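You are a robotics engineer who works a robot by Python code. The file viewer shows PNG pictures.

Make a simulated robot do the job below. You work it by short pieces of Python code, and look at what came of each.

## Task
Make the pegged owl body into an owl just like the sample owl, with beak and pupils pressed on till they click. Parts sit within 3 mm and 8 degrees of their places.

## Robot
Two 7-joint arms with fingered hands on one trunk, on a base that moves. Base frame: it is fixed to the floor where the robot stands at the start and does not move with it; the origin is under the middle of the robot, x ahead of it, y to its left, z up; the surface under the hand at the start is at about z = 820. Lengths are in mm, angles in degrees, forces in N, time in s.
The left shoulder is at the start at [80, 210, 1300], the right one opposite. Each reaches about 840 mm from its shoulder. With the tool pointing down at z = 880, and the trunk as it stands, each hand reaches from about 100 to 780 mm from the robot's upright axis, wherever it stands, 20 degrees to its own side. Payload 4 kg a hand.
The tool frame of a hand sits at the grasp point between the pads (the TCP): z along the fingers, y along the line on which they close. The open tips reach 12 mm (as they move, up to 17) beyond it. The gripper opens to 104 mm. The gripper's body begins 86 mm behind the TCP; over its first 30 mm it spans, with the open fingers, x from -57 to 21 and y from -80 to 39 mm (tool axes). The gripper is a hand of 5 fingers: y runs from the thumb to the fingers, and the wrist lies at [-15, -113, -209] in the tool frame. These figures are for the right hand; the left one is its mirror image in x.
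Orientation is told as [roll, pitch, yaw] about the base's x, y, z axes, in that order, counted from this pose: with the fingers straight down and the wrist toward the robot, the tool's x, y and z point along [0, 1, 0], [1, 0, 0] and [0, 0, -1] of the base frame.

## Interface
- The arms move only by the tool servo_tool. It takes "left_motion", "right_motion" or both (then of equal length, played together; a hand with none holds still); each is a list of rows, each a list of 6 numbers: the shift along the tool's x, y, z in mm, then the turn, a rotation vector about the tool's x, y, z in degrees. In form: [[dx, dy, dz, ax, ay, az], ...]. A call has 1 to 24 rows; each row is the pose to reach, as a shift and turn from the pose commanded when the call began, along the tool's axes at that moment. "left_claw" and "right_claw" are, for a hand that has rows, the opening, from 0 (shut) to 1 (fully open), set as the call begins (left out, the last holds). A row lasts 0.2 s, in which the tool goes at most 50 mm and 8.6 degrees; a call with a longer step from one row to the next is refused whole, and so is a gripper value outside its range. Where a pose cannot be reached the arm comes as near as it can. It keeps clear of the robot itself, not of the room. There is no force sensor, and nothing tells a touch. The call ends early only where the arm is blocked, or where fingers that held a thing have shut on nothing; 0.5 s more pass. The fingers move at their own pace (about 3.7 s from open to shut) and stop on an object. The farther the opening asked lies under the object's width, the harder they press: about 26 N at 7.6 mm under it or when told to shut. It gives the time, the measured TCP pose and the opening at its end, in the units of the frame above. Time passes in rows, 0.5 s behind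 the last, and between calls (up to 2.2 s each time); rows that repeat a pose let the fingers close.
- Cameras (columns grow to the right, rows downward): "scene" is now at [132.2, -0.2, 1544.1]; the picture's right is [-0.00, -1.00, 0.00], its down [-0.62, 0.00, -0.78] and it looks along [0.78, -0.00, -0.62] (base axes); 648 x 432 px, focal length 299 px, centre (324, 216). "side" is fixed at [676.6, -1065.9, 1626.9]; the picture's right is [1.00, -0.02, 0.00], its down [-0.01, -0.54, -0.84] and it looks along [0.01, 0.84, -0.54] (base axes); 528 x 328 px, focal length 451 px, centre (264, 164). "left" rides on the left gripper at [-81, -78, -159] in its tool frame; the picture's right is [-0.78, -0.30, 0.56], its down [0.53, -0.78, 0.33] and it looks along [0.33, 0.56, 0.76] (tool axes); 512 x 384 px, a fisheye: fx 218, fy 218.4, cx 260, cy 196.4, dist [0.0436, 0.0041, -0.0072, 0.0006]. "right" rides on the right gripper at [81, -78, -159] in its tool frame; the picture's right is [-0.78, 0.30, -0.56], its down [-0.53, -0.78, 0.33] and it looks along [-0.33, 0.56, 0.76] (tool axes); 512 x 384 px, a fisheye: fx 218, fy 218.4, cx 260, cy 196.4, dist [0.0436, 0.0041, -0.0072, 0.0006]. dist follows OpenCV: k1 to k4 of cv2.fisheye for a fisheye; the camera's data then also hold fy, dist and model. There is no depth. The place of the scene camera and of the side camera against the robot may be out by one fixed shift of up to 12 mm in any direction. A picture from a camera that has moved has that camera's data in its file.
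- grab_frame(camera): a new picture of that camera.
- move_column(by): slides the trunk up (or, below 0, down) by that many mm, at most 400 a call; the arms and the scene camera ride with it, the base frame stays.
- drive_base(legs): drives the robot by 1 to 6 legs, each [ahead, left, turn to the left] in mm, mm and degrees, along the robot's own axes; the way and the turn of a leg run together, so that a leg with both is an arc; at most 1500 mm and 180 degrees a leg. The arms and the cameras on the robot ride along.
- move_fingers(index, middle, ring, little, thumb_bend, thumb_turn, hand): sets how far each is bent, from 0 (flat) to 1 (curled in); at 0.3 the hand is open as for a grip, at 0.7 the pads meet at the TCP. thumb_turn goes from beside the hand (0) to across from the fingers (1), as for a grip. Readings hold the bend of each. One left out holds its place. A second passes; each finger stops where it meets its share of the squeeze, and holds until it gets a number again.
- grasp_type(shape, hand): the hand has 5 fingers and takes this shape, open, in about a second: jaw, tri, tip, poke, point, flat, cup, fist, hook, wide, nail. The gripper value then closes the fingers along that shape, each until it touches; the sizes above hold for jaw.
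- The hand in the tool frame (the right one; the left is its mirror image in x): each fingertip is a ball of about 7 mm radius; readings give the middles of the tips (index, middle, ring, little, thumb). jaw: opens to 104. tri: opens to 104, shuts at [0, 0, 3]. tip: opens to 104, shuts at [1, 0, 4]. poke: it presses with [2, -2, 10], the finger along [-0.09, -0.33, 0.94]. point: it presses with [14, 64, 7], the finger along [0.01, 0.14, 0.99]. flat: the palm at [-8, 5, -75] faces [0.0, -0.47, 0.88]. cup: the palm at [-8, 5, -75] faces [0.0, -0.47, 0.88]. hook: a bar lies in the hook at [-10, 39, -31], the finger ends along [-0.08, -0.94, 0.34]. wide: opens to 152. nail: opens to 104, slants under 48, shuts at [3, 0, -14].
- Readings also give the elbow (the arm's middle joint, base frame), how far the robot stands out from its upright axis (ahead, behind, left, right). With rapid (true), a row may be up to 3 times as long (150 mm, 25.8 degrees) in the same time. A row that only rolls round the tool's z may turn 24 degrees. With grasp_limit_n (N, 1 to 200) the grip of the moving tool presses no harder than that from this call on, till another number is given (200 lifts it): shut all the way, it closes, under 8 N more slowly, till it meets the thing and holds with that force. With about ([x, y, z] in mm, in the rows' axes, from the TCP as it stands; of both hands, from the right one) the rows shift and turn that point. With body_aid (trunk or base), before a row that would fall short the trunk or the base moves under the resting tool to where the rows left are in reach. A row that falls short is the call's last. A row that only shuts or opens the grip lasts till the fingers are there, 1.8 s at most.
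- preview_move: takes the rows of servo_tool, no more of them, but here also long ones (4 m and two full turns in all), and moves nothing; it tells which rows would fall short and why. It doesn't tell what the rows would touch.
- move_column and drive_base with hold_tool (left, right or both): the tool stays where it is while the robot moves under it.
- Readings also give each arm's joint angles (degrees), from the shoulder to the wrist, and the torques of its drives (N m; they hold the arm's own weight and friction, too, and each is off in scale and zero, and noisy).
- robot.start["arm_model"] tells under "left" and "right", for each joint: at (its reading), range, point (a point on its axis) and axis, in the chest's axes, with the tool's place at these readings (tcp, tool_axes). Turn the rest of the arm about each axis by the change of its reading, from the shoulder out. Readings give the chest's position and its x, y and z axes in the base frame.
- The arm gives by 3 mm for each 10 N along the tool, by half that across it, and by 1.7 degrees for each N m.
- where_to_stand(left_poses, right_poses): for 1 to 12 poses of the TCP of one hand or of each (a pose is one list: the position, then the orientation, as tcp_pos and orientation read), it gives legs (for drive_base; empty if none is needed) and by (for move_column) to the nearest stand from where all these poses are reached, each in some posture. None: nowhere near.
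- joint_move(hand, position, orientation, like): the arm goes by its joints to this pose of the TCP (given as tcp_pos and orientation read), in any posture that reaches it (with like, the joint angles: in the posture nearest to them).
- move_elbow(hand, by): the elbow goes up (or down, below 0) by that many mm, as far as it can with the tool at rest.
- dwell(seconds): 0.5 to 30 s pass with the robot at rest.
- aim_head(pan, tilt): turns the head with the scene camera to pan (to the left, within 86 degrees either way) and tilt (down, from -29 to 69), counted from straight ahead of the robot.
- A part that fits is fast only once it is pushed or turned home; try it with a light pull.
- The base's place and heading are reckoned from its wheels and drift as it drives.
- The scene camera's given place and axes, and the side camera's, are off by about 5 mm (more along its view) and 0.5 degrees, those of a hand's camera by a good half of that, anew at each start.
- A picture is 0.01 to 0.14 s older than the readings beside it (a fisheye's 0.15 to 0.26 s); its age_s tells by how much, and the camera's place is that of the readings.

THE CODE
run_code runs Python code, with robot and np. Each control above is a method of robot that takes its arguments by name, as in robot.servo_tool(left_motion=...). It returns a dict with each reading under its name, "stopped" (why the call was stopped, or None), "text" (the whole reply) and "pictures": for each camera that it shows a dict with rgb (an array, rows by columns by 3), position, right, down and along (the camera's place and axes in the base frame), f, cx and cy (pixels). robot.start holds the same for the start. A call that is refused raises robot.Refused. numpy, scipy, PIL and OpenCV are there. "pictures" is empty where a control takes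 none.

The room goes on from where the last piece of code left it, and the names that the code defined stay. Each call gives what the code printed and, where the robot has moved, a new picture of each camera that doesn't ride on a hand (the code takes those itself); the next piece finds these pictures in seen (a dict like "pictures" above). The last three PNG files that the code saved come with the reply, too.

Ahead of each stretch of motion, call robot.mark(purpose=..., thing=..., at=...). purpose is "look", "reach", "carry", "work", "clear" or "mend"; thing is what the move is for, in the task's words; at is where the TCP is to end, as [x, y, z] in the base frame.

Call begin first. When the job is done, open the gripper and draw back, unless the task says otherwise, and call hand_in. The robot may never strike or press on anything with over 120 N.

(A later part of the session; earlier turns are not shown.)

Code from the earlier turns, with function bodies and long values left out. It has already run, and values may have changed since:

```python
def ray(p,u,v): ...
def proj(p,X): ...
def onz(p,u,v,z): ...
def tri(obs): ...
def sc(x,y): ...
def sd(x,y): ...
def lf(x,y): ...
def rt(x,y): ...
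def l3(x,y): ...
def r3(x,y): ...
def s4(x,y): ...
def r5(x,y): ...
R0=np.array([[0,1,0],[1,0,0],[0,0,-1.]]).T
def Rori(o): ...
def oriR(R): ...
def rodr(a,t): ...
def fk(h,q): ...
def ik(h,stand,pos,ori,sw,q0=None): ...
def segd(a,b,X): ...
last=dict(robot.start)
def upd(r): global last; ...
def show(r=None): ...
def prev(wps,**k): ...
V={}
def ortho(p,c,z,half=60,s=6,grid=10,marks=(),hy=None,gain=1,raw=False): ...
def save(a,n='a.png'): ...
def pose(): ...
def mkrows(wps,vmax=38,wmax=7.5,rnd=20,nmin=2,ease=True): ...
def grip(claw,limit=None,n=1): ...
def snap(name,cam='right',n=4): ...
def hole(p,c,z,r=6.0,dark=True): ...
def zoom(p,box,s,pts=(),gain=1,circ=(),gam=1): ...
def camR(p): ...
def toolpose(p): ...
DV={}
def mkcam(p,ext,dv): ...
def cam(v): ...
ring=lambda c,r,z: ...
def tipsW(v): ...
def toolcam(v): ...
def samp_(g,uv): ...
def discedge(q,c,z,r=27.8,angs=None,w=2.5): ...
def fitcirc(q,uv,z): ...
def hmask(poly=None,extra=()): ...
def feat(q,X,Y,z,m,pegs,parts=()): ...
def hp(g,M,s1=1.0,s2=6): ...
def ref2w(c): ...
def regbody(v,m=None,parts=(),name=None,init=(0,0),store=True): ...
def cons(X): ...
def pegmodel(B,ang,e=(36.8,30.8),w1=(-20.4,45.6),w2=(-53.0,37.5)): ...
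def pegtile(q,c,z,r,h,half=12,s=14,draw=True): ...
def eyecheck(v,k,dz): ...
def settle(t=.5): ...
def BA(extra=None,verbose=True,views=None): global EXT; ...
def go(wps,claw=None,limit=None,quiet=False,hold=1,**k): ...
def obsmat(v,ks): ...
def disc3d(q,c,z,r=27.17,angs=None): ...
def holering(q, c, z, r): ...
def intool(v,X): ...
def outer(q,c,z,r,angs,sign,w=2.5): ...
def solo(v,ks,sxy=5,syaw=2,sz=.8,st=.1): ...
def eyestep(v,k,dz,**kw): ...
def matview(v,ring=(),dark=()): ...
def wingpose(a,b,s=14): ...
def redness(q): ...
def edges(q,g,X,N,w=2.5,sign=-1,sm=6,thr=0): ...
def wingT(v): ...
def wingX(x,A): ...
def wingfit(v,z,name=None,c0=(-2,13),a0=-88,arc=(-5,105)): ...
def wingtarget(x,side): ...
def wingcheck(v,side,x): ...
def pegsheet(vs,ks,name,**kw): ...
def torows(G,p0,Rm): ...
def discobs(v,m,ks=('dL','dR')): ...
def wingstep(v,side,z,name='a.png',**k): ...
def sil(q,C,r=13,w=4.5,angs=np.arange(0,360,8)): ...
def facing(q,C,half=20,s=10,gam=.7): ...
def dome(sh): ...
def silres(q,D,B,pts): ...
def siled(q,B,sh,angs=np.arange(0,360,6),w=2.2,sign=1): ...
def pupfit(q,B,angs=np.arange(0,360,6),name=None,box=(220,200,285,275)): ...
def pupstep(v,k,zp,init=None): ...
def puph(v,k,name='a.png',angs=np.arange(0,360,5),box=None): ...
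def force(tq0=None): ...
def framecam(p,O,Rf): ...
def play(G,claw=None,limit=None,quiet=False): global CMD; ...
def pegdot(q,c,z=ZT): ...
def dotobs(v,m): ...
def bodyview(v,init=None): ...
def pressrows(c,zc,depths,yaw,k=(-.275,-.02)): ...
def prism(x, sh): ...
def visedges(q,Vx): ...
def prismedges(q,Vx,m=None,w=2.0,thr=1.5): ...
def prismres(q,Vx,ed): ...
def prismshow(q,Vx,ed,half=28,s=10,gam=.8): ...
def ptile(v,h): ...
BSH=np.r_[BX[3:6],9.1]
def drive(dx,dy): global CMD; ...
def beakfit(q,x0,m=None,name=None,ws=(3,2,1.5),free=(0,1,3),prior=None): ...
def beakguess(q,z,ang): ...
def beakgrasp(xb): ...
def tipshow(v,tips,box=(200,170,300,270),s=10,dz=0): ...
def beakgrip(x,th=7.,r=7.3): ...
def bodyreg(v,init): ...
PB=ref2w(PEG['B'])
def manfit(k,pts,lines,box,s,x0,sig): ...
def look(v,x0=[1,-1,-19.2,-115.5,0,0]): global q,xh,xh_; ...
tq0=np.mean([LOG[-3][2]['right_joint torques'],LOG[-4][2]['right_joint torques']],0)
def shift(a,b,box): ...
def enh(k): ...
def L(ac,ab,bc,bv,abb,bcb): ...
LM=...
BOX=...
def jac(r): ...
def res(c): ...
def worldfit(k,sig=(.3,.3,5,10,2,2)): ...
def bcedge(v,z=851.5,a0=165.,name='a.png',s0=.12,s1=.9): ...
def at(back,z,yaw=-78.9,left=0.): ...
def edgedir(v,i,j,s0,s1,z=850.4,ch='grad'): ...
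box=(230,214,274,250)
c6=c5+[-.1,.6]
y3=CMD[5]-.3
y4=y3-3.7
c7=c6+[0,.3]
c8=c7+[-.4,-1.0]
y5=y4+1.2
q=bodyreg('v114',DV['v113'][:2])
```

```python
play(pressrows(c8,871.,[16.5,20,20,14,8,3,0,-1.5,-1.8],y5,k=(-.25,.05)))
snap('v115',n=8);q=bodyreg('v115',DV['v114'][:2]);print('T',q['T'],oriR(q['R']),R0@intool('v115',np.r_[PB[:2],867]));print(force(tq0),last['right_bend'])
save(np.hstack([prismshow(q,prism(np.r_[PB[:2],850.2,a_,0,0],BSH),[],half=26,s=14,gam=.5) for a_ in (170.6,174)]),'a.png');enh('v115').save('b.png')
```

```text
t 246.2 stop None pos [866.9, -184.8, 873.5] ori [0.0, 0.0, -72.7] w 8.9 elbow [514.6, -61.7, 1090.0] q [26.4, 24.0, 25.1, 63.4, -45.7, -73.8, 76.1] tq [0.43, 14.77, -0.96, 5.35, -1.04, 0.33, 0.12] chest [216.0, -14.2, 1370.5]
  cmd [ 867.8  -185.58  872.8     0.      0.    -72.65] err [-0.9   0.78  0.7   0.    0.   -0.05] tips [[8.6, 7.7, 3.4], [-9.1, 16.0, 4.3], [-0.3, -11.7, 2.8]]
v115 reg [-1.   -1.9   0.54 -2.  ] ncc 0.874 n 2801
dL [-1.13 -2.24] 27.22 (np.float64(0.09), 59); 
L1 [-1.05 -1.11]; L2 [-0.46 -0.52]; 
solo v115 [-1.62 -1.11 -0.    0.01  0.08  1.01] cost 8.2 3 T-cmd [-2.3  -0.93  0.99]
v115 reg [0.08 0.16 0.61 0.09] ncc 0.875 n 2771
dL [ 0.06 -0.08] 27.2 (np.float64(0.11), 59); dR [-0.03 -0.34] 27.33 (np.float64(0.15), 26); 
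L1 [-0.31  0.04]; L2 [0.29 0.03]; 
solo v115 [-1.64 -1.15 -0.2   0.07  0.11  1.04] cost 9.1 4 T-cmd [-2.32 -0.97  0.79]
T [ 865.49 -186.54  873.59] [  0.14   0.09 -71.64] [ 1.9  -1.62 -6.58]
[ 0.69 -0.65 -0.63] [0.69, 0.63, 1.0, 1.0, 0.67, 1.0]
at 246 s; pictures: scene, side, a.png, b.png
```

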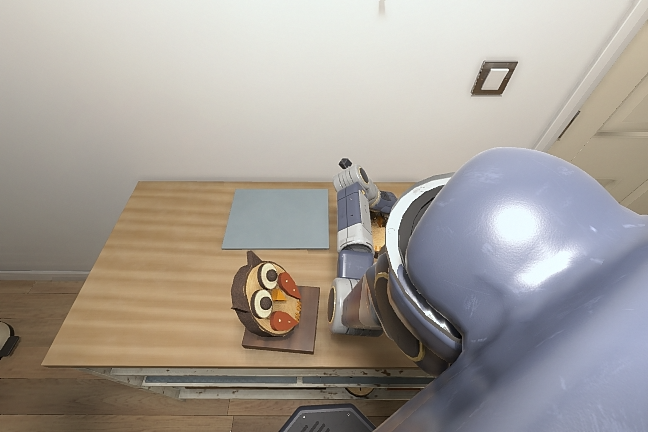

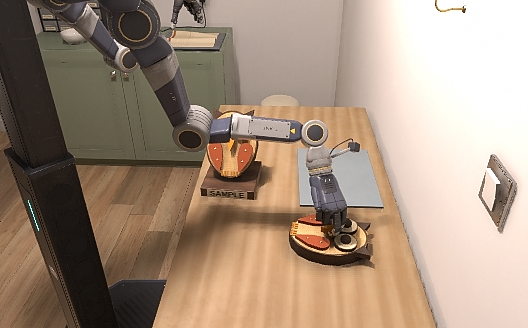

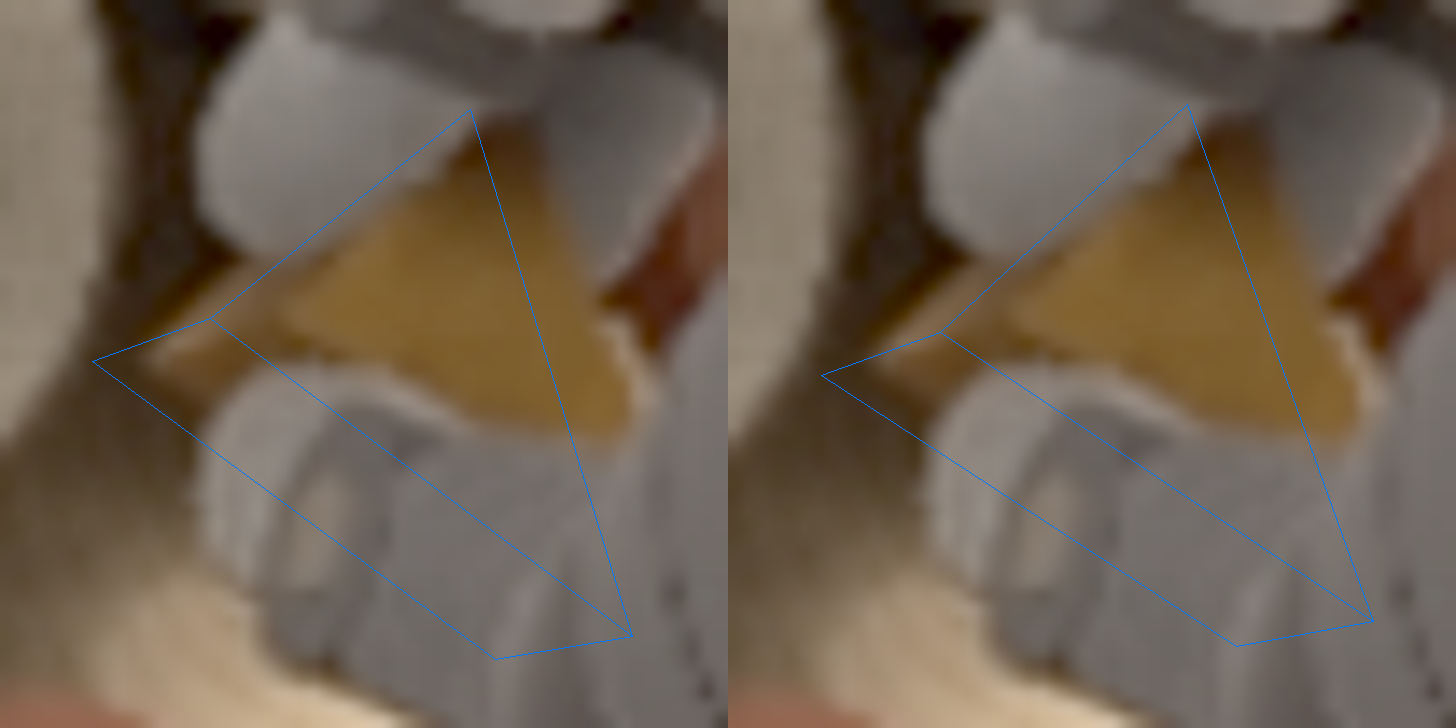

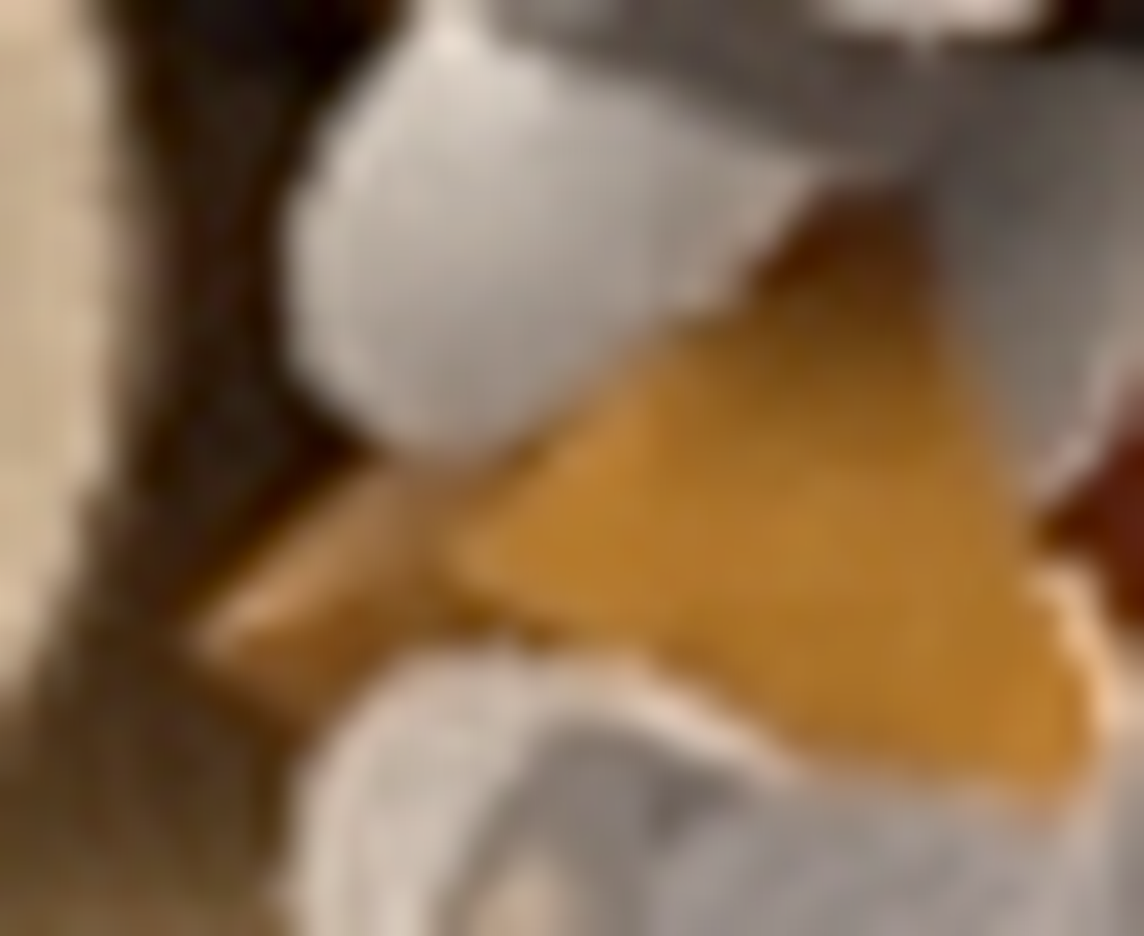

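```python
LM['v115']=L([(940,280),(990,420),(1040,590),(1090,710)],[(620,375),(520,465)],[(500,612)],[(300,625)],[(260,575),(360,478)],[(230,682),(290,722)])
x=worldfit('v115',(.3,.3,8,10,8,8))
for sg in (.01,4): manfit('v115',[],LM['v115'],box[:2],26,np.array([1.9,-1.6,x[2]-cam('v115')['T'][2],-115,0,0]),np.array([5,5,.3,5,sg,sg]))
LM['v114']=L([(880,330),(945,470),(1000,610),(1055,790)],[(560,425),(430,520)],[(415,628)],[(260,635)],[(215,602),(340,490)],[(185,718),(250,765)])
worldfit('v114',(.3,.3,8,10,8,8))
snap('sd115','side',12)
for b in [(355,215,375,232),(355,243,375,262),(287,218,300,245)]: print(shift('sd113','sd115',b))
save(np.hstack([zoom(V[k],(305,205,355,255),14,gam=.7) for k in ('sd113','sd115')]),'b.png')
for v in ('v82','v93','v99','v102','v110','v113','v115'): puph(v,'EL','t.png')
```

```text
v115 [ 864.55 -188.81  856.56  175.36    1.14   -1.27] [0.23 0.29 0.51 0.98 1.05 0.95] [-1.  -0.7  0.9  0.3  0.3  1.  -0.4  1.5  0.3  0.2  0.1  0.3 -0.   0.1  0.7  0.5  0.1 -0.2]
v115 [   1.95   -1.94  -17.02 -113.62    0.      0.  ] [0.26 0.22 0.3  1.07 0.01 0.01] [-0.8 -0.6  1.   0.4 -0.1  0.4 -1.   1.8  0.5  0.8  0.3  0.4  0.  -0.1  0.1  0.3  0.   0. ]
v115 [   1.83   -1.66  -17.   -113.14    1.33    0.64] [0.34 0.32 0.3  1.17 1.12 1.02] [-1.  -0.7  0.9  0.3  0.3  0.9 -0.4  1.5  0.3  0.3  0.1  0.2 -0.  -0.   0.1  0.4  0.3  0.2]
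v114 [ 864.37 -188.67  850.06  174.94   -0.01   -0.8 ] [0.22 0.28 0.54 0.92 1.09 0.92] [ 0.5 -0.8 -1.   0.6 -1.2  1.  -0.1 -0.1  0.3 -0.4  0.6  1.1 -0.7  0.6 -0.1  0.4 -0.  -0.1]
[ 0.17  0.31 -0.01]
[-0.04  0.31 -0.  ]
[0.03 0.18 0.  ]
v82 EL offset [ 0.23 -0.32] slope [-0.08 -0.43] gap over eye 1.62 across -0.29 0.15 72
v93 EL offset [ 0.07 -0.43] slope [-0.08 -0.42] gap over eye 1.94 across -0.15 0.15 72
v99 EL offset [ 0.07 -0.39] slope [-0.09 -0.43] gap over eye 1.83 across -0.15 0.2 72
v102 EL offset [ 0.15 -0.37] slope [-0.09 -0.43] gap over eye 1.76 across -0.22 0.21 72
v110 EL offset [ 0.15 -0.28] slope [-0.08 -0.46] gap over eye 1.53 across -0.19 0.15 72
v113 EL offset [ 0.15 -0.25] slope [-0.08 -0.46] gap over eye 1.48 across -0.2 0.15 72
v115 EL offset [ 0.27 -0.17] slope [-0.07 -0.47] gap over eye 1.26 across -0.3 0.11 72
at 246 s; pictures: b.png, t.png
```

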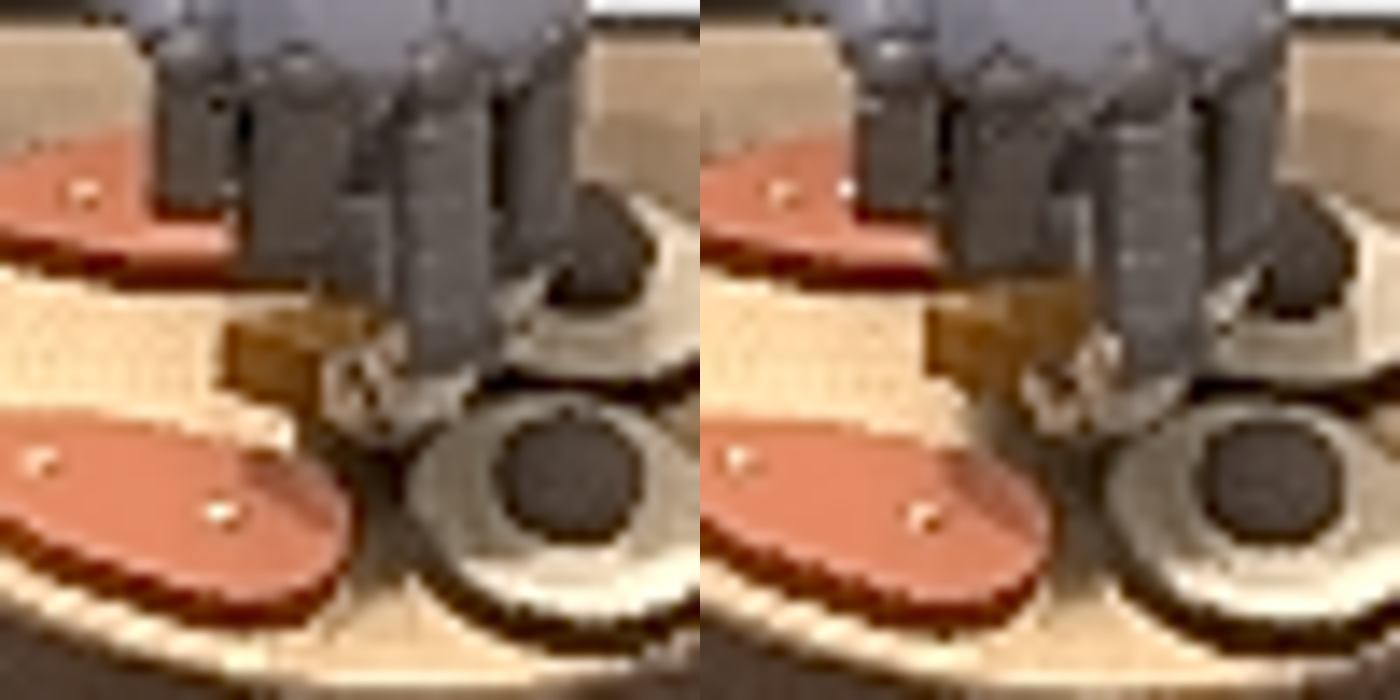

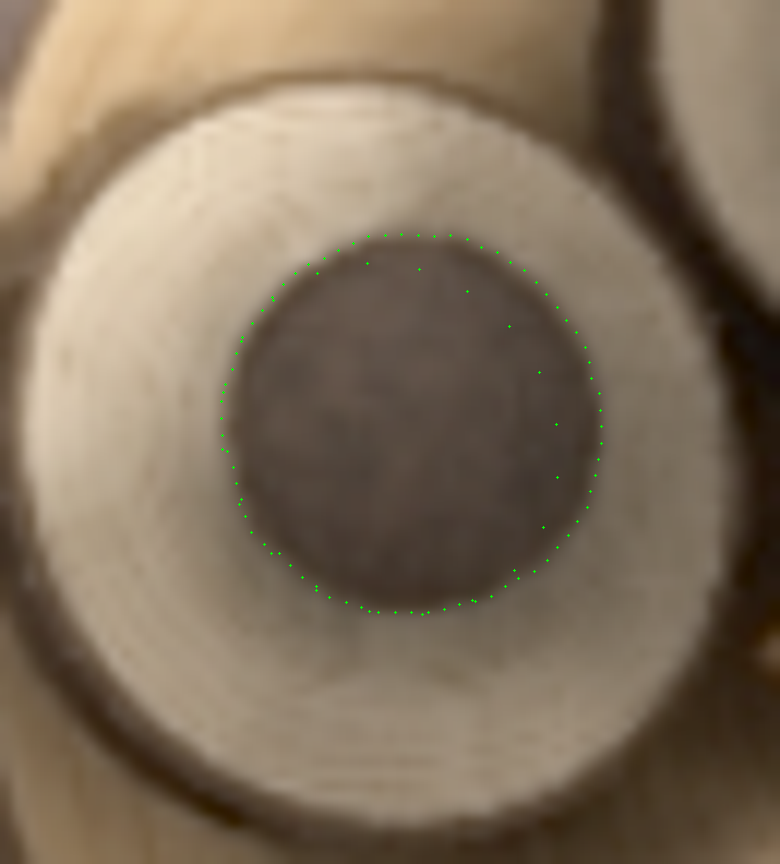

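```python
y6=y5-4.6
robot.mark(purpose='mend',thing='beak',at=[float(c8[0]),float(c8[1]),867.])
play([[*c8,z_,0,0,y5+t_*(y6-y5)] for z_,t_ in zip((875,879,883,884,882,879,876.5,875.2,875),(0,.2,.5,.8,1,1,1,1,1))])
snap('v116',n=8);q=bodyreg('v116',DV['v115'][:2]);print('T',q['T'],oriR(q['R']),R0@intool('v116',np.r_[PB[:2],857.6]));print(force(tq0),last['right_bend'])
for n,b in dict(Bbot=(236,234,243,242),Btop=(245,230,253,238),AC=(263,222,270,232),index=(240,215,250,230),thumb=(239,240,256,258)).items(): print(n,shift('v115','v116',b))
enh('v116').save('b.png')
```

```text
t 248.0 stop None pos [866.7, -185.2, 876.6] ori [0.0, 0.0, -77.0] w 8.8 elbow [525.0, -58.9, 1091.4] q [26.3, 25.7, 25.4, 61.7, -47.2, -76.4, 79.9] tq [0.7, 14.08, -0.98, 5.59, -1.05, 0.28, 0.03] chest [216.5, -14.3, 1370.4]
  cmd [ 867.8  -185.58  875.      0.      0.    -77.25] err [-1.1   0.38  1.6   0.    0.    0.25] tips [[8.6, 7.7, 3.4], [-10.2, 15.5, 4.0], [0.7, -12.0, 3.5]]
v116 reg [ 0.83  0.5  -0.53 -1.68] ncc 0.829 n 2635
dL [0.74 0.12] 26.98 (np.float64(0.11), 60); dR [-0.41  0.78] 26.89 (np.float64(0.13), 31); 
L1 [1.65 1.28]; L2 [2.36 2.34]; 
solo v116 [-1.78 -1.81  1.27  0.03  0.1   1.36] cost 8.4 4 T-cmd [-3.13 -1.31  1.11]
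v116 reg [ 0.08  0.09  0.39 -0.04] ncc 0.863 n 2711
dL [-0.12 -0.06] 27.17 (np.float64(0.08), 60); dR [ 0.14 -0.03] 27.06 (np.float64(0.12), 31); 
L1 [-0.2  -0.07]; L2 [0.27 0.17]; 
solo v116 [-1.76 -1.8   1.31  0.02  0.11  1.36] cost 8.8 4 T-cmd [-3.11 -1.29  1.15]
T [ 864.69 -186.87  876.15] [  0.01   0.06 -75.76] [  1.9   -0.61 -18.54]
[ 0.25 -0.81 -0.37] [0.68, 0.63, 1.0, 1.0, 0.67, 1.0]
Bbot [-0.24  0.8   0.01]
Btop [-0.48  0.16 -0.08]
AC [-0.38  0.18 -0.01]
index [-1.04  0.23  0.05]
thumb [-0.15  0.04 -0.02]
at 248 s; pictures: scene, side, b.png
```

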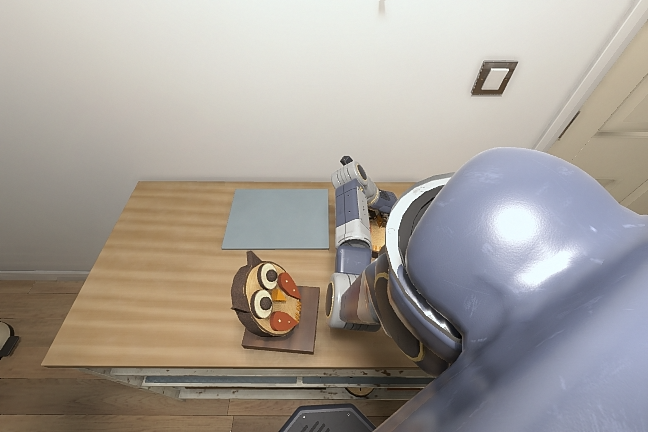

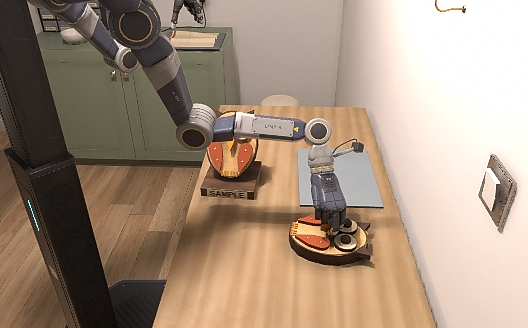

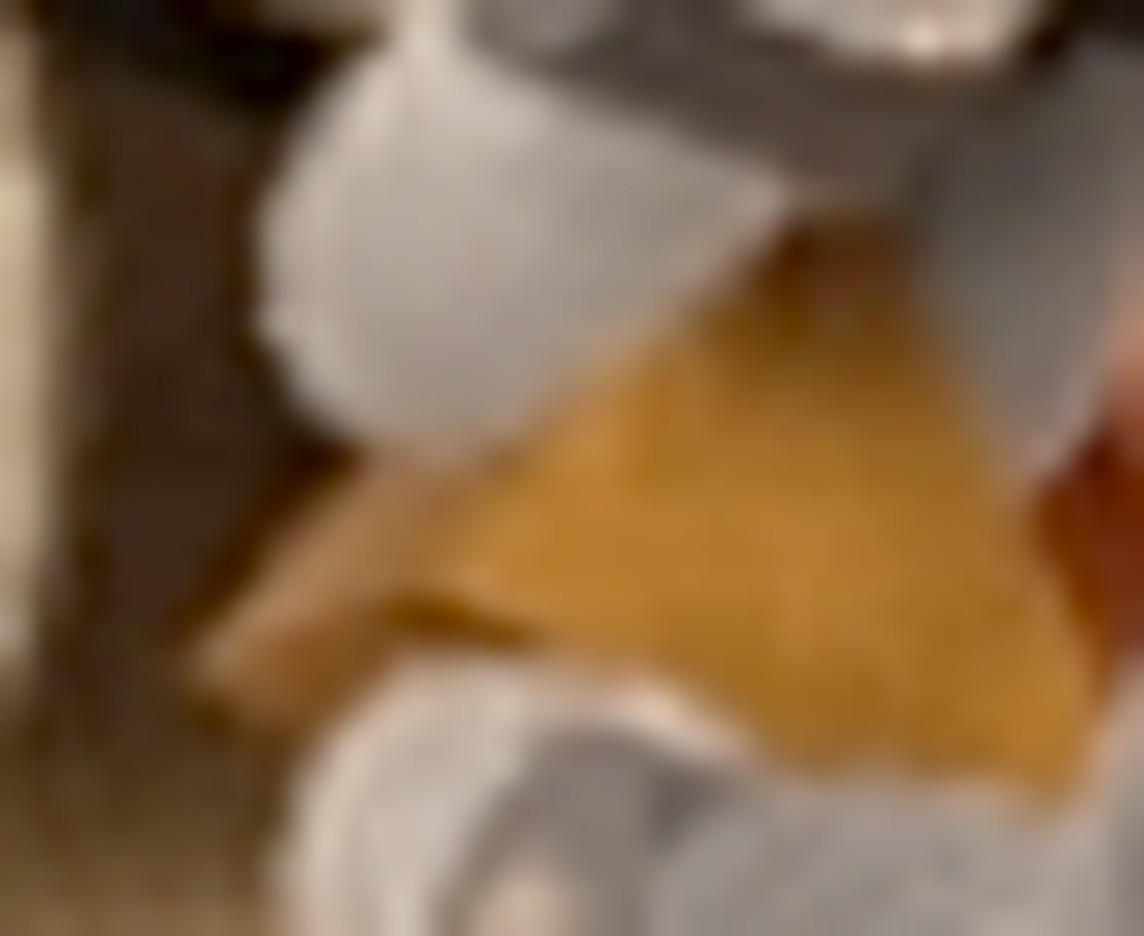

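```python
c9=c8+[.8,-.3];y7=y6-1.2
play([[*(c8+t_*(c9-c8)),z_,0,0,y6+t_*(y7-y6)] for z_,t_ in zip((874.6,873.8,872.8,871.6,870.4,869.6),(.6,1,1,1,1,1))])
snap('v117',n=8);q=bodyreg('v117',DV['v116'][:2]);print('T',q['T'],oriR(q['R']),R0@intool('v117',np.r_[PB[:2],857.6]));print(force(tq0),last['right_bend'])
BOX2=dict(Bbot=(236,234,243,242),Btop=(245,230,253,238),AC=(263,222,270,232),index=(240,215,250,230),thumb=(239,240,256,258))
for n,b in BOX2.items(): print(n,shift('v116','v117',b))
enh('v117').save('b.png')
```

```text
t 249.5 stop None pos [867.5, -185.2, 870.5] ori [0.2, -0.1, -78.3] w 8.9 elbow [526.8, -60.1, 1091.2] q [26.5, 26.3, 25.5, 59.7, -47.9, -76.1, 82.1] tq [-0.17, 14.27, -1.13, 5.5, -0.89, 0.35, 0.11] chest [216.3, -14.4, 1370.4]
  cmd [ 868.6  -185.88  869.6     0.      0.    -78.45] err [-1.1   0.68  0.9   0.2  -0.1   0.15] tips [[8.4, 9.4, 4.2], [-11.0, 14.9, 3.5], [0.7, -12.0, 3.5]]
v117 reg [ 1.31 -2.18  1.54 -1.02] ncc 0.85 n 2593
dL [ 1.87 -2.67] 27.26 (np.float64(0.08), 55); dR [ 0.83 -2.79] 27.23 (np.float64(0.15), 29); 
L1 [ 2.31 -1.53]; L2 [ 2.42 -0.59]; 
solo v117 [-3.36 -0.15 -0.42  0.04  0.07  1.17] cost 4.5 4 T-cmd [-2.77 -0.07  0.66]
v117 reg [ 0.33  0.02  0.24 -0.58] ncc 0.866 n 2574
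dL [-0.13  0.04] 27.18 (np.float64(0.09), 55); dR [ 0.11 -0.18] 27.14 (np.float64(0.17), 30); 
L1 [-0.07 -0.08]; L2 [0.12 0.17]; 
solo v117 [-3.34 -0.15 -0.42  0.06  0.08  1.16] cost 5.1 4 T-cmd [-2.76 -0.08  0.66]
T [ 865.85 -185.96  870.26] [  0.21  -0.04 -77.17] [  2.52  -1.94 -12.65]
[ 0.42  0.38 -0.23] [0.68, 0.64, 1.0, 1.0, 0.67, 1.0]
Bbot [ 1.21 -1.41  0.11]
Btop [ 0.34 -0.86 -0.06]
AC [-0.17 -1.17  0.09]
index [ 0.1  -0.18  0.05]
thumb [-0.8   0.08  0.01]
at 249 s; pictures: scene, side, b.png
```

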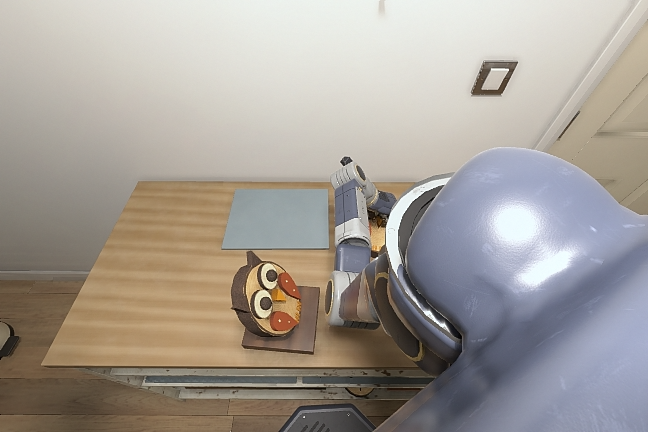

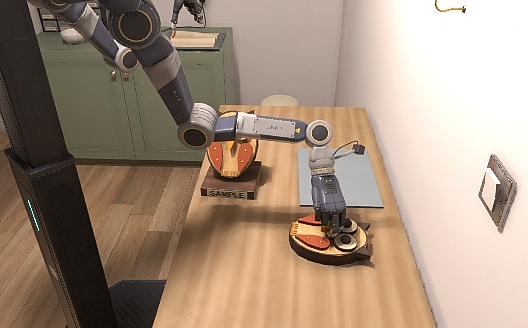

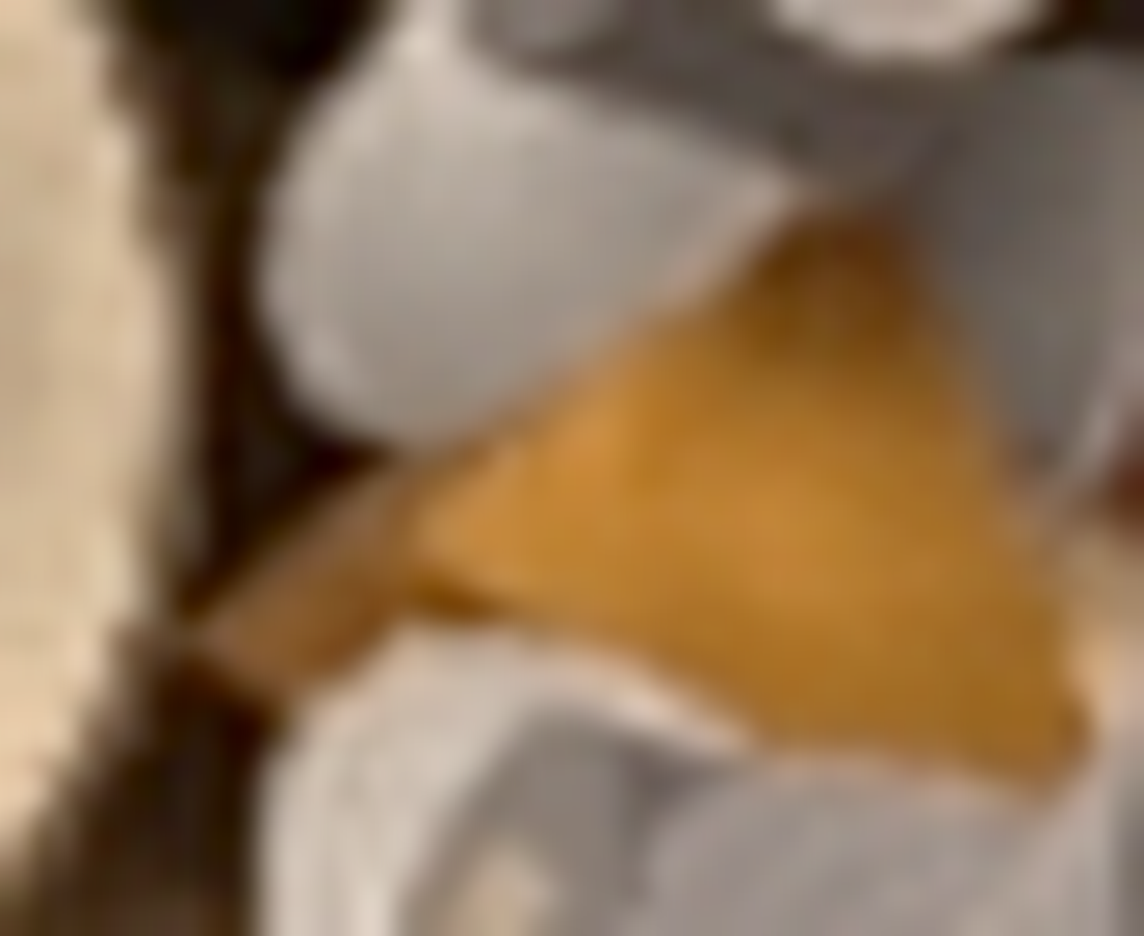

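```python
LM['v117']=L([(930,280),(990,420),(1060,600),(1098,720)],[(620,350),(480,450)],[(470,580)],[],[(260,570),(360,482)],[(220,672),(270,708)])
x=worldfit('v117',(.3,.3,8,10,2,2))
save(np.hstack([prismshow(q,prism(np.r_[PB[:2],x[2],a_,0,0],BSH),[],half=26,s=14,gam=.5) for a_ in (167.5,170.6)]),'a.png')
```

```text
v117 [ 864.45 -188.7   852.9   168.66    0.76    1.97] [0.23 0.28 0.52 1.07 0.95 0.92] [-0.  -0.6 -0.6  0.5 -0.8  1.4 -0.2 -0.  -0.4  0.6  1.  -0.4  0.5  0.2 -0.2  0.4  1. ]
at 249 s; pictures: a.png
```

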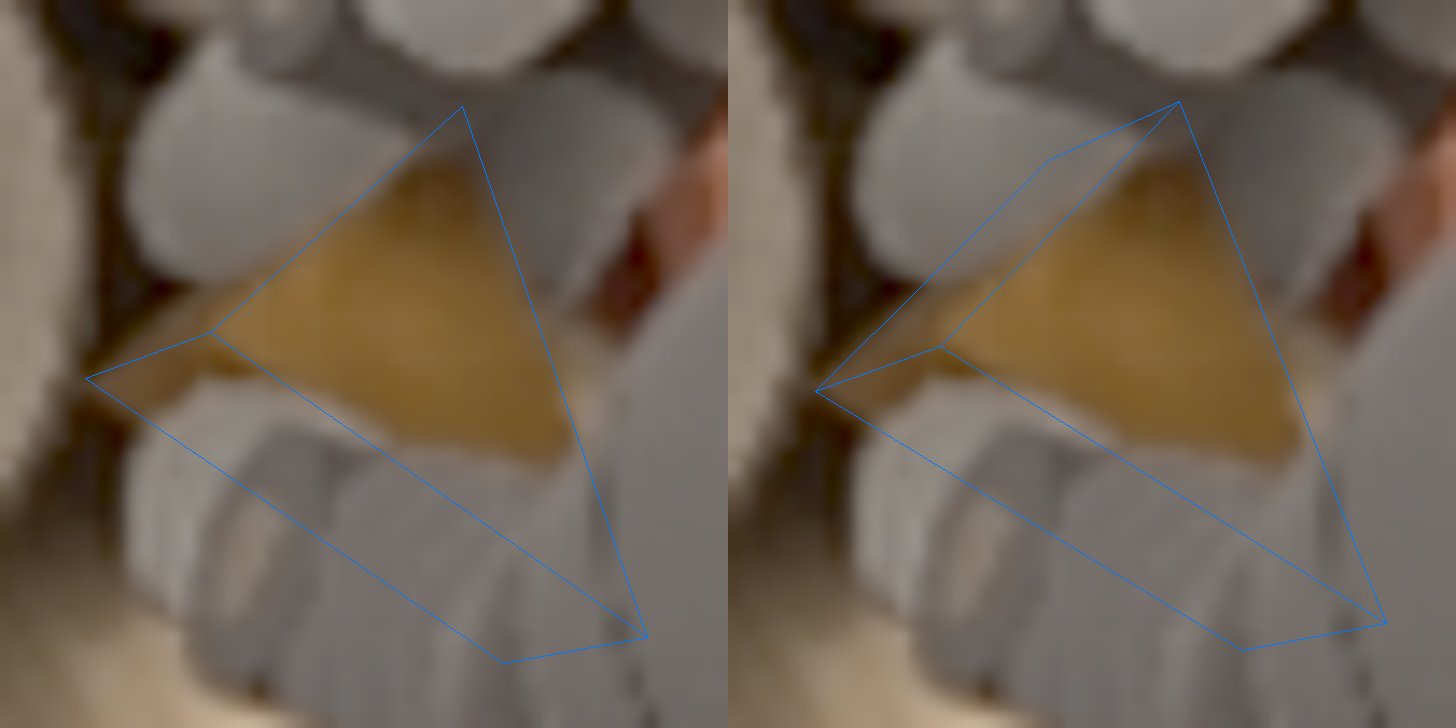

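```python
c10=c9+[-.15,-.5];y8=y7+1.
robot.mark(purpose='work',thing='beak',at=[float(c10[0]),float(c10[1]),867.])
play([[*c10,869.2,0,0,y8],[*c10,868.2,0,0,y8]]+pressrows(c10,867.,[0,2,4.5,7,7.5],y8,k=(-.25,.05)))
snap('v118',n=8);q=bodyreg('v118',DV['v117'][:2]);print('T',q['T'],oriR(q['R']),R0@intool('v118',np.r_[PB[:2],857.6]));print(force(tq0),last['right_bend'])
for n,b in BOX2.items(): print(n,shift('v117','v118',b))
enh('v118').save('b.png')
save(np.hstack([prismshow(q,prism(np.r_[PB[:2],850.2,a_,0,0],BSH),[],half=26,s=14,gam=.5) for a_ in (167.5,170.6)]),'a.png')
```

```text
t 251.0 stop None pos [867.3, -187.3, 866.4] ori [0.4, -0.4, -77.4] w 9.8 elbow [525.7, -58.3, 1094.3] q [26.6, 25.9, 25.3, 59.1, -48.1, -74.7, 82.2] tq [1.24, 9.0, 0.04, 1.86, 0.36, 0.09, -0.02] chest [215.7, -14.1, 1370.5]
  cmd [ 866.58 -186.    859.5     0.      0.    -77.45] err [ 0.72 -1.3   6.9   0.4  -0.4   0.05] tips [[8.6, 7.8, 4.3], [-9.1, 14.4, 4.1], [1.1, -10.4, 2.8]]
v118 reg [ 0.95 -0.76  0.74 -1.34] ncc 0.868 n 2558
dL [ 1.05 -1.09] 27.2 (np.float64(0.09), 54); dR [-0.1  -0.98] 27.33 (np.float64(0.11), 28); 
L1 [ 1.52 -0.03]; L2 [1.72 0.67]; 
solo v118 [-3.98  0.18  0.09  0.04  0.05  1.11] cost 1.8 4 T-cmd [-1.59 -0.39  6.77]
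v118 reg [ 0.2   0.1   0.55 -0.1 ] ncc 0.872 n 2569
dL [0.   0.03] 27.19 (np.float64(0.09), 54); dR [ 0.05 -0.11] 27.26 (np.float64(0.14), 28); 
L1 [-0.08 -0.01]; L2 [0.12 0.04]; 
solo v118 [-4.02  0.16  0.04  0.04  0.05  1.09] cost 1.9 4 T-cmd [-1.62 -0.41  6.72]
T [ 864.96 -186.42  866.22] [  0.46  -0.44 -76.23] [ 2.19 -1.03 -8.63]
[  1.19  -1.17 -13.  ] [0.69, 0.64, 1.0, 1.0, 0.67, 1.0]
Bbot [ 1.28 -1.04  0.14]
Btop [ 0.73 -0.01  0.05]
AC [ 0.14 -0.52 -0.08]
index [ 0.85 -0.52  0.13]
thumb [0.31 0.4  0.28]
at 251 s; pictures: scene, side, b.png, a.png
```

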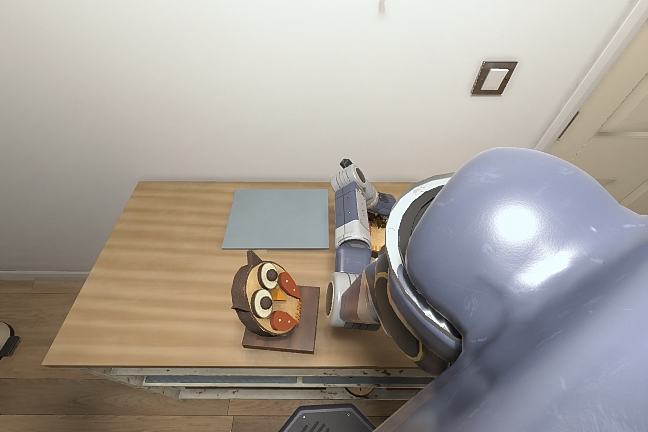

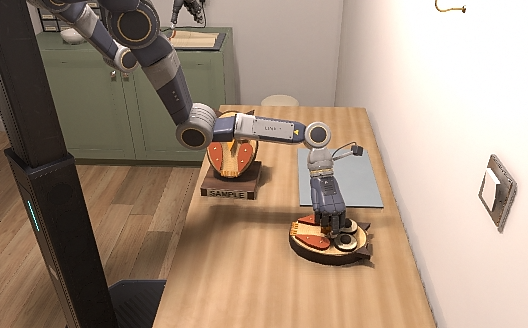

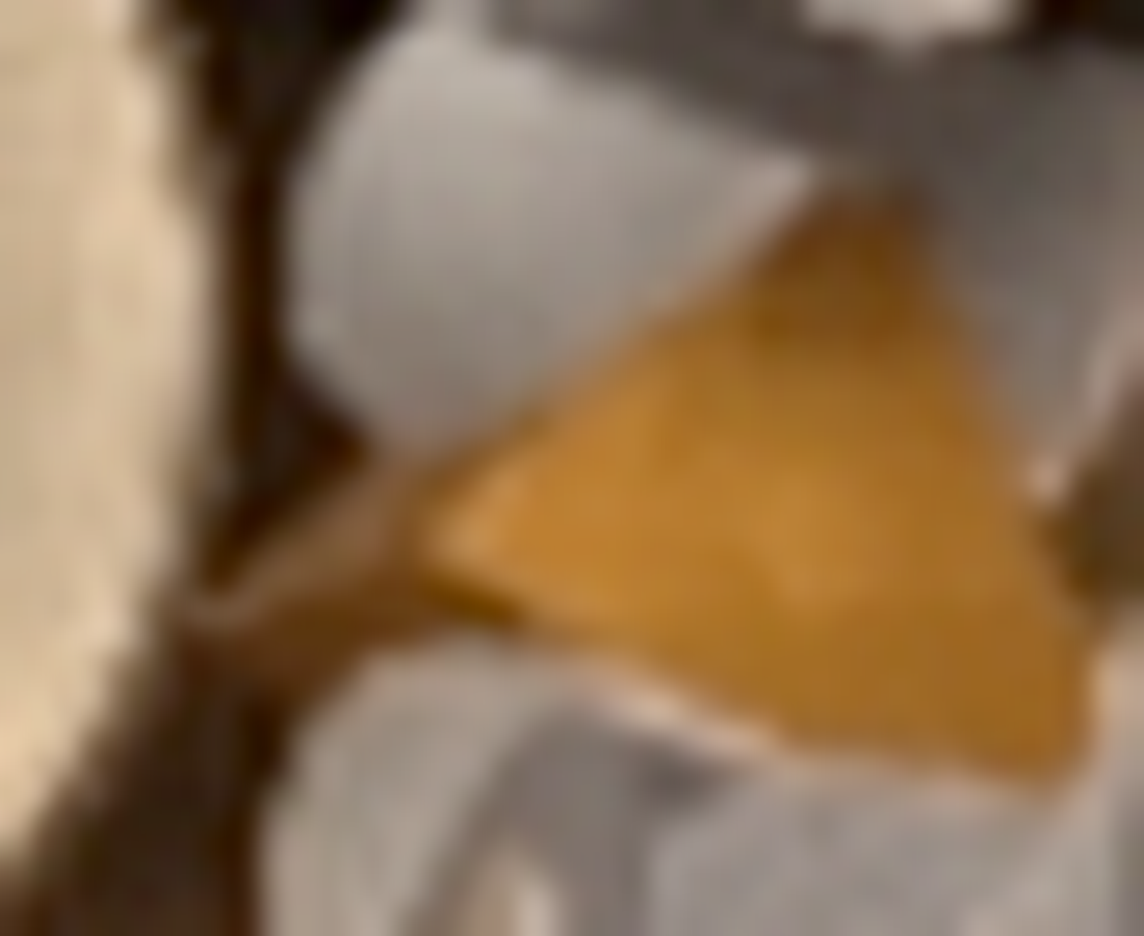

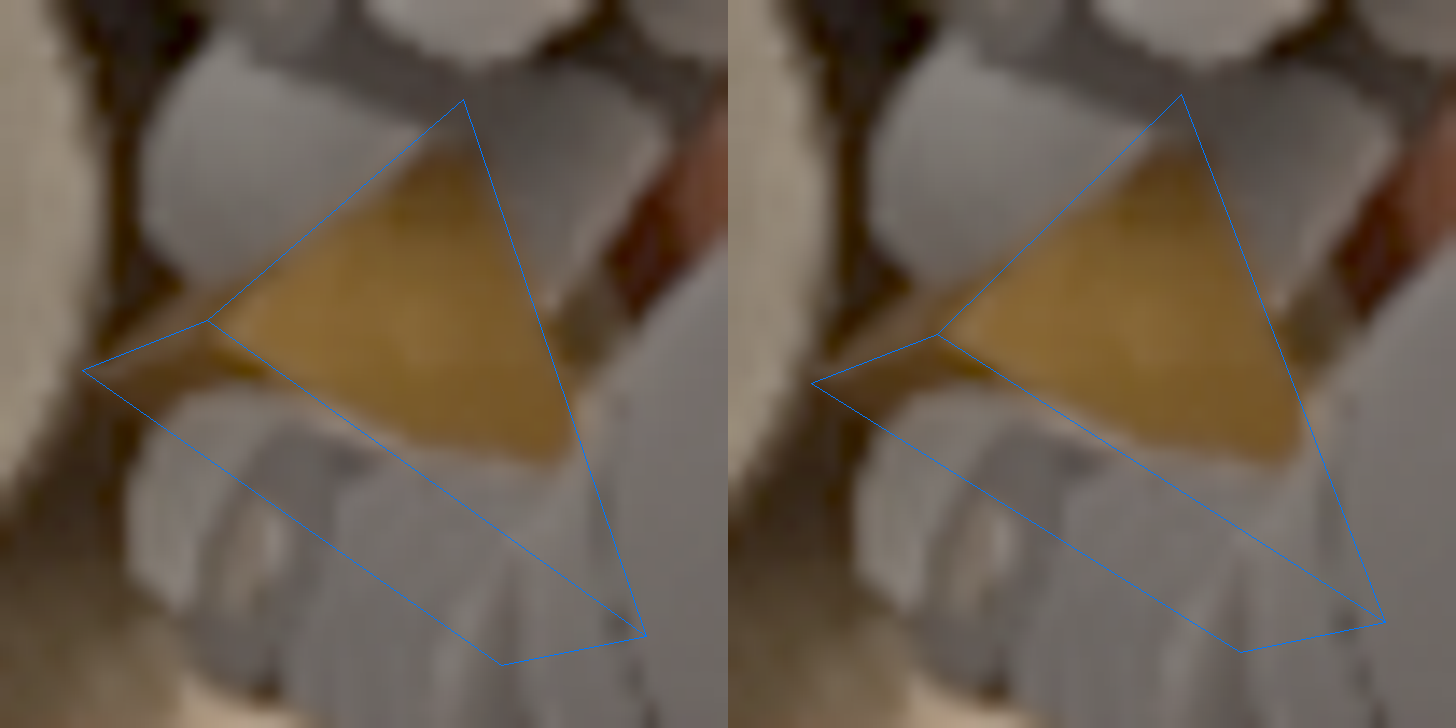

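```python
LM['v118']=L([(940,290),(995,420),(1075,590),(1105,680)],[(620,345),(480,460)],[(470,580),(520,608)],[(300,598)],[(270,548),(350,480)],[(225,660),(275,698)])
worldfit('v118',(.3,.3,8,10,2,2))
play(pressrows(c10,867.,[5,2.8,1.5,1.2],y8,k=(-.25,.05)),claw=0,limit=3)
print(force(tq0),last['right_bend'])
snap('v119',n=8);q=bodyreg('v119',DV['v118'][:2]);print('T',q['T'],oriR(q['R']),R0@intool('v119',np.r_[PB[:2],857.6]))
play([[*c10,z_,0,0,y8] for z_ in (866.8,867.8,868.6,869.)])
snap('v120',n=8);q=bodyreg('v120',DV['v119'][:2]);print('T',q['T'],oriR(q['R']),R0@intool('v120',np.r_[PB[:2],857.6]));print(force(tq0),last['right_bend'])
for n,b in BOX2.items(): print(n,shift('v119','v120',b))
enh('v120').save('b.png')
save(np.hstack([prismshow(cam(k),prism(np.r_[PB[:2],850.2,170.6,0,0],BSH),[],half=26,s=14,gam=.5) for k in ('v119','v120')]),'a.png')
```

```text
v118 [ 864.59 -188.85  850.54  171.83    0.18    0.92] [0.22 0.28 0.5  0.95 0.81 0.86] [ 0.3  0.3 -0.8  0.1 -0.8  1.1  0.1 -0.2  0.6  0.7 -0.4 -0.4  0.3  0.1 -0.  -0.1  0.1  0.1  0.5]
t 252.3 stop None pos [867.5, -187.5, 869.2] ori [0.1, -0.2, -77.5] w 9.7 elbow [525.7, -58.3, 1094.3] q [26.6, 26.0, 25.4, 59.5, -47.8, -75.2, 81.7] tq [0.04, 12.95, -0.91, 4.58, -0.37, 0.18, 0.03] chest [216.2, -12.3, 1369.9]
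  cmd [ 868.15 -186.32  865.8     0.      0.    -77.45] err [-0.65 -1.18  3.4   0.1  -0.2  -0.05] tips [[9.4, 9.2, 4.3], [-9.1, 14.4, 4.1], [1.0, -12.9, 3.0]]
[ 0.04  0.8  -3.31] [0.67, 0.63, 1.0, 1.0, 0.66, 1.0]
v119 reg [ 0.38  0.38 -1.82 -3.77] ncc 0.748 n 2524
dL [-1.33  0.76] 27.21 (np.float64(0.1), 52); dR [-2.56  0.68] 27.35 (np.float64(0.11), 28); 
L1 [-0.9   1.86]; L2 [-0.79  2.72]; 
solo v119 [-2.25 -1.46 -0.1   0.04  0.04  1.2 ] cost 7.1 4 T-cmd [-2.46 -0.32  1.01]
v119 reg [ 0.19  0.18  0.47 -0.09] ncc 0.872 n 2584
dL [-0.02  0.05] 27.2 (np.float64(0.1), 53); dR [ 0.25 -0.02] 27.13 (np.float64(0.12), 28); 
L1 [-0.08 -0.04]; L2 [0.06 0.1 ]; 
solo v119 [-2.31 -1.47 -0.07  0.02  0.06  1.11] cost 7.4 4 T-cmd [-2.52 -0.33  1.04]
T [ 865.64 -186.65  866.84] [  0.06  -0.09 -76.42] [ 1.87 -1.57 -9.24]
t 253.2 stop None pos [868.0, -186.7, 868.8] ori [0.0, -0.1, -77.5] w 8.7 elbow [525.7, -58.3, 1094.3] q [26.6, 26.0, 25.4, 59.8, -47.6, -75.5, 81.4] tq [-0.03, 15.49, -1.32, 5.95, -1.01, 0.26, 0.06] chest [216.8, -13.6, 1370.8]
  cmd [ 868.45 -186.38  869.      0.      0.    -77.45] err [-0.45 -0.32 -0.2   0.   -0.1  -0.05] tips [[8.2, 10.0, 5.3], [-8.9, 16.1, 3.3], [1.0, -12.9, 3.0]]
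v120 reg [ 0.78 -0.67  0.64 -1.48] ncc 0.867 n 2563
dL [ 0.84 -1.02] 27.22 (np.float64(0.1), 53); dR [-0.12 -1.07] 27.21 (np.float64(0.13), 28); 
L1 [1.33 0.02]; L2 [1.57 0.96]; 
solo v120 [-2.83 -1.29 -0.06  0.05  0.09  1.11] cost 7.0 4 T-cmd [-3.01 -0.12 -1.6 ]
v120 reg [ 0.05  0.19  0.49 -0.  ] ncc 0.87 n 2584
dL [-0.09  0.03] 27.19 (np.float64(0.1), 53); dR [ 0.24 -0.13] 27.05 (np.float64(0.11), 28); 
L1 [-0.1  -0.08]; L2 [0.14 0.19]; 
solo v120 [-2.88 -1.31 -0.07  0.05  0.09  1.07] cost 7.8 4 T-cmd [-3.05 -0.14 -1.62]
T [ 865.4  -186.52  867.38] [ -0.04  -0.02 -76.39] [ 2.05 -1.35 -9.79]
[-0.2   0.65  1.8 ] [0.67, 0.63, 0.99, 1.0, 0.67, 1.0]
Bbot [-0.47 -0.06 -0.08]
Btop [-0.45 -0.26 -0.12]
AC [-0.46  0.53 -0.02]
index [ 0.   -0.36 -0.02]
thumb [-0.05 -0.24 -0.01]
at 253 s; pictures: scene, side, b.png, a.png
```

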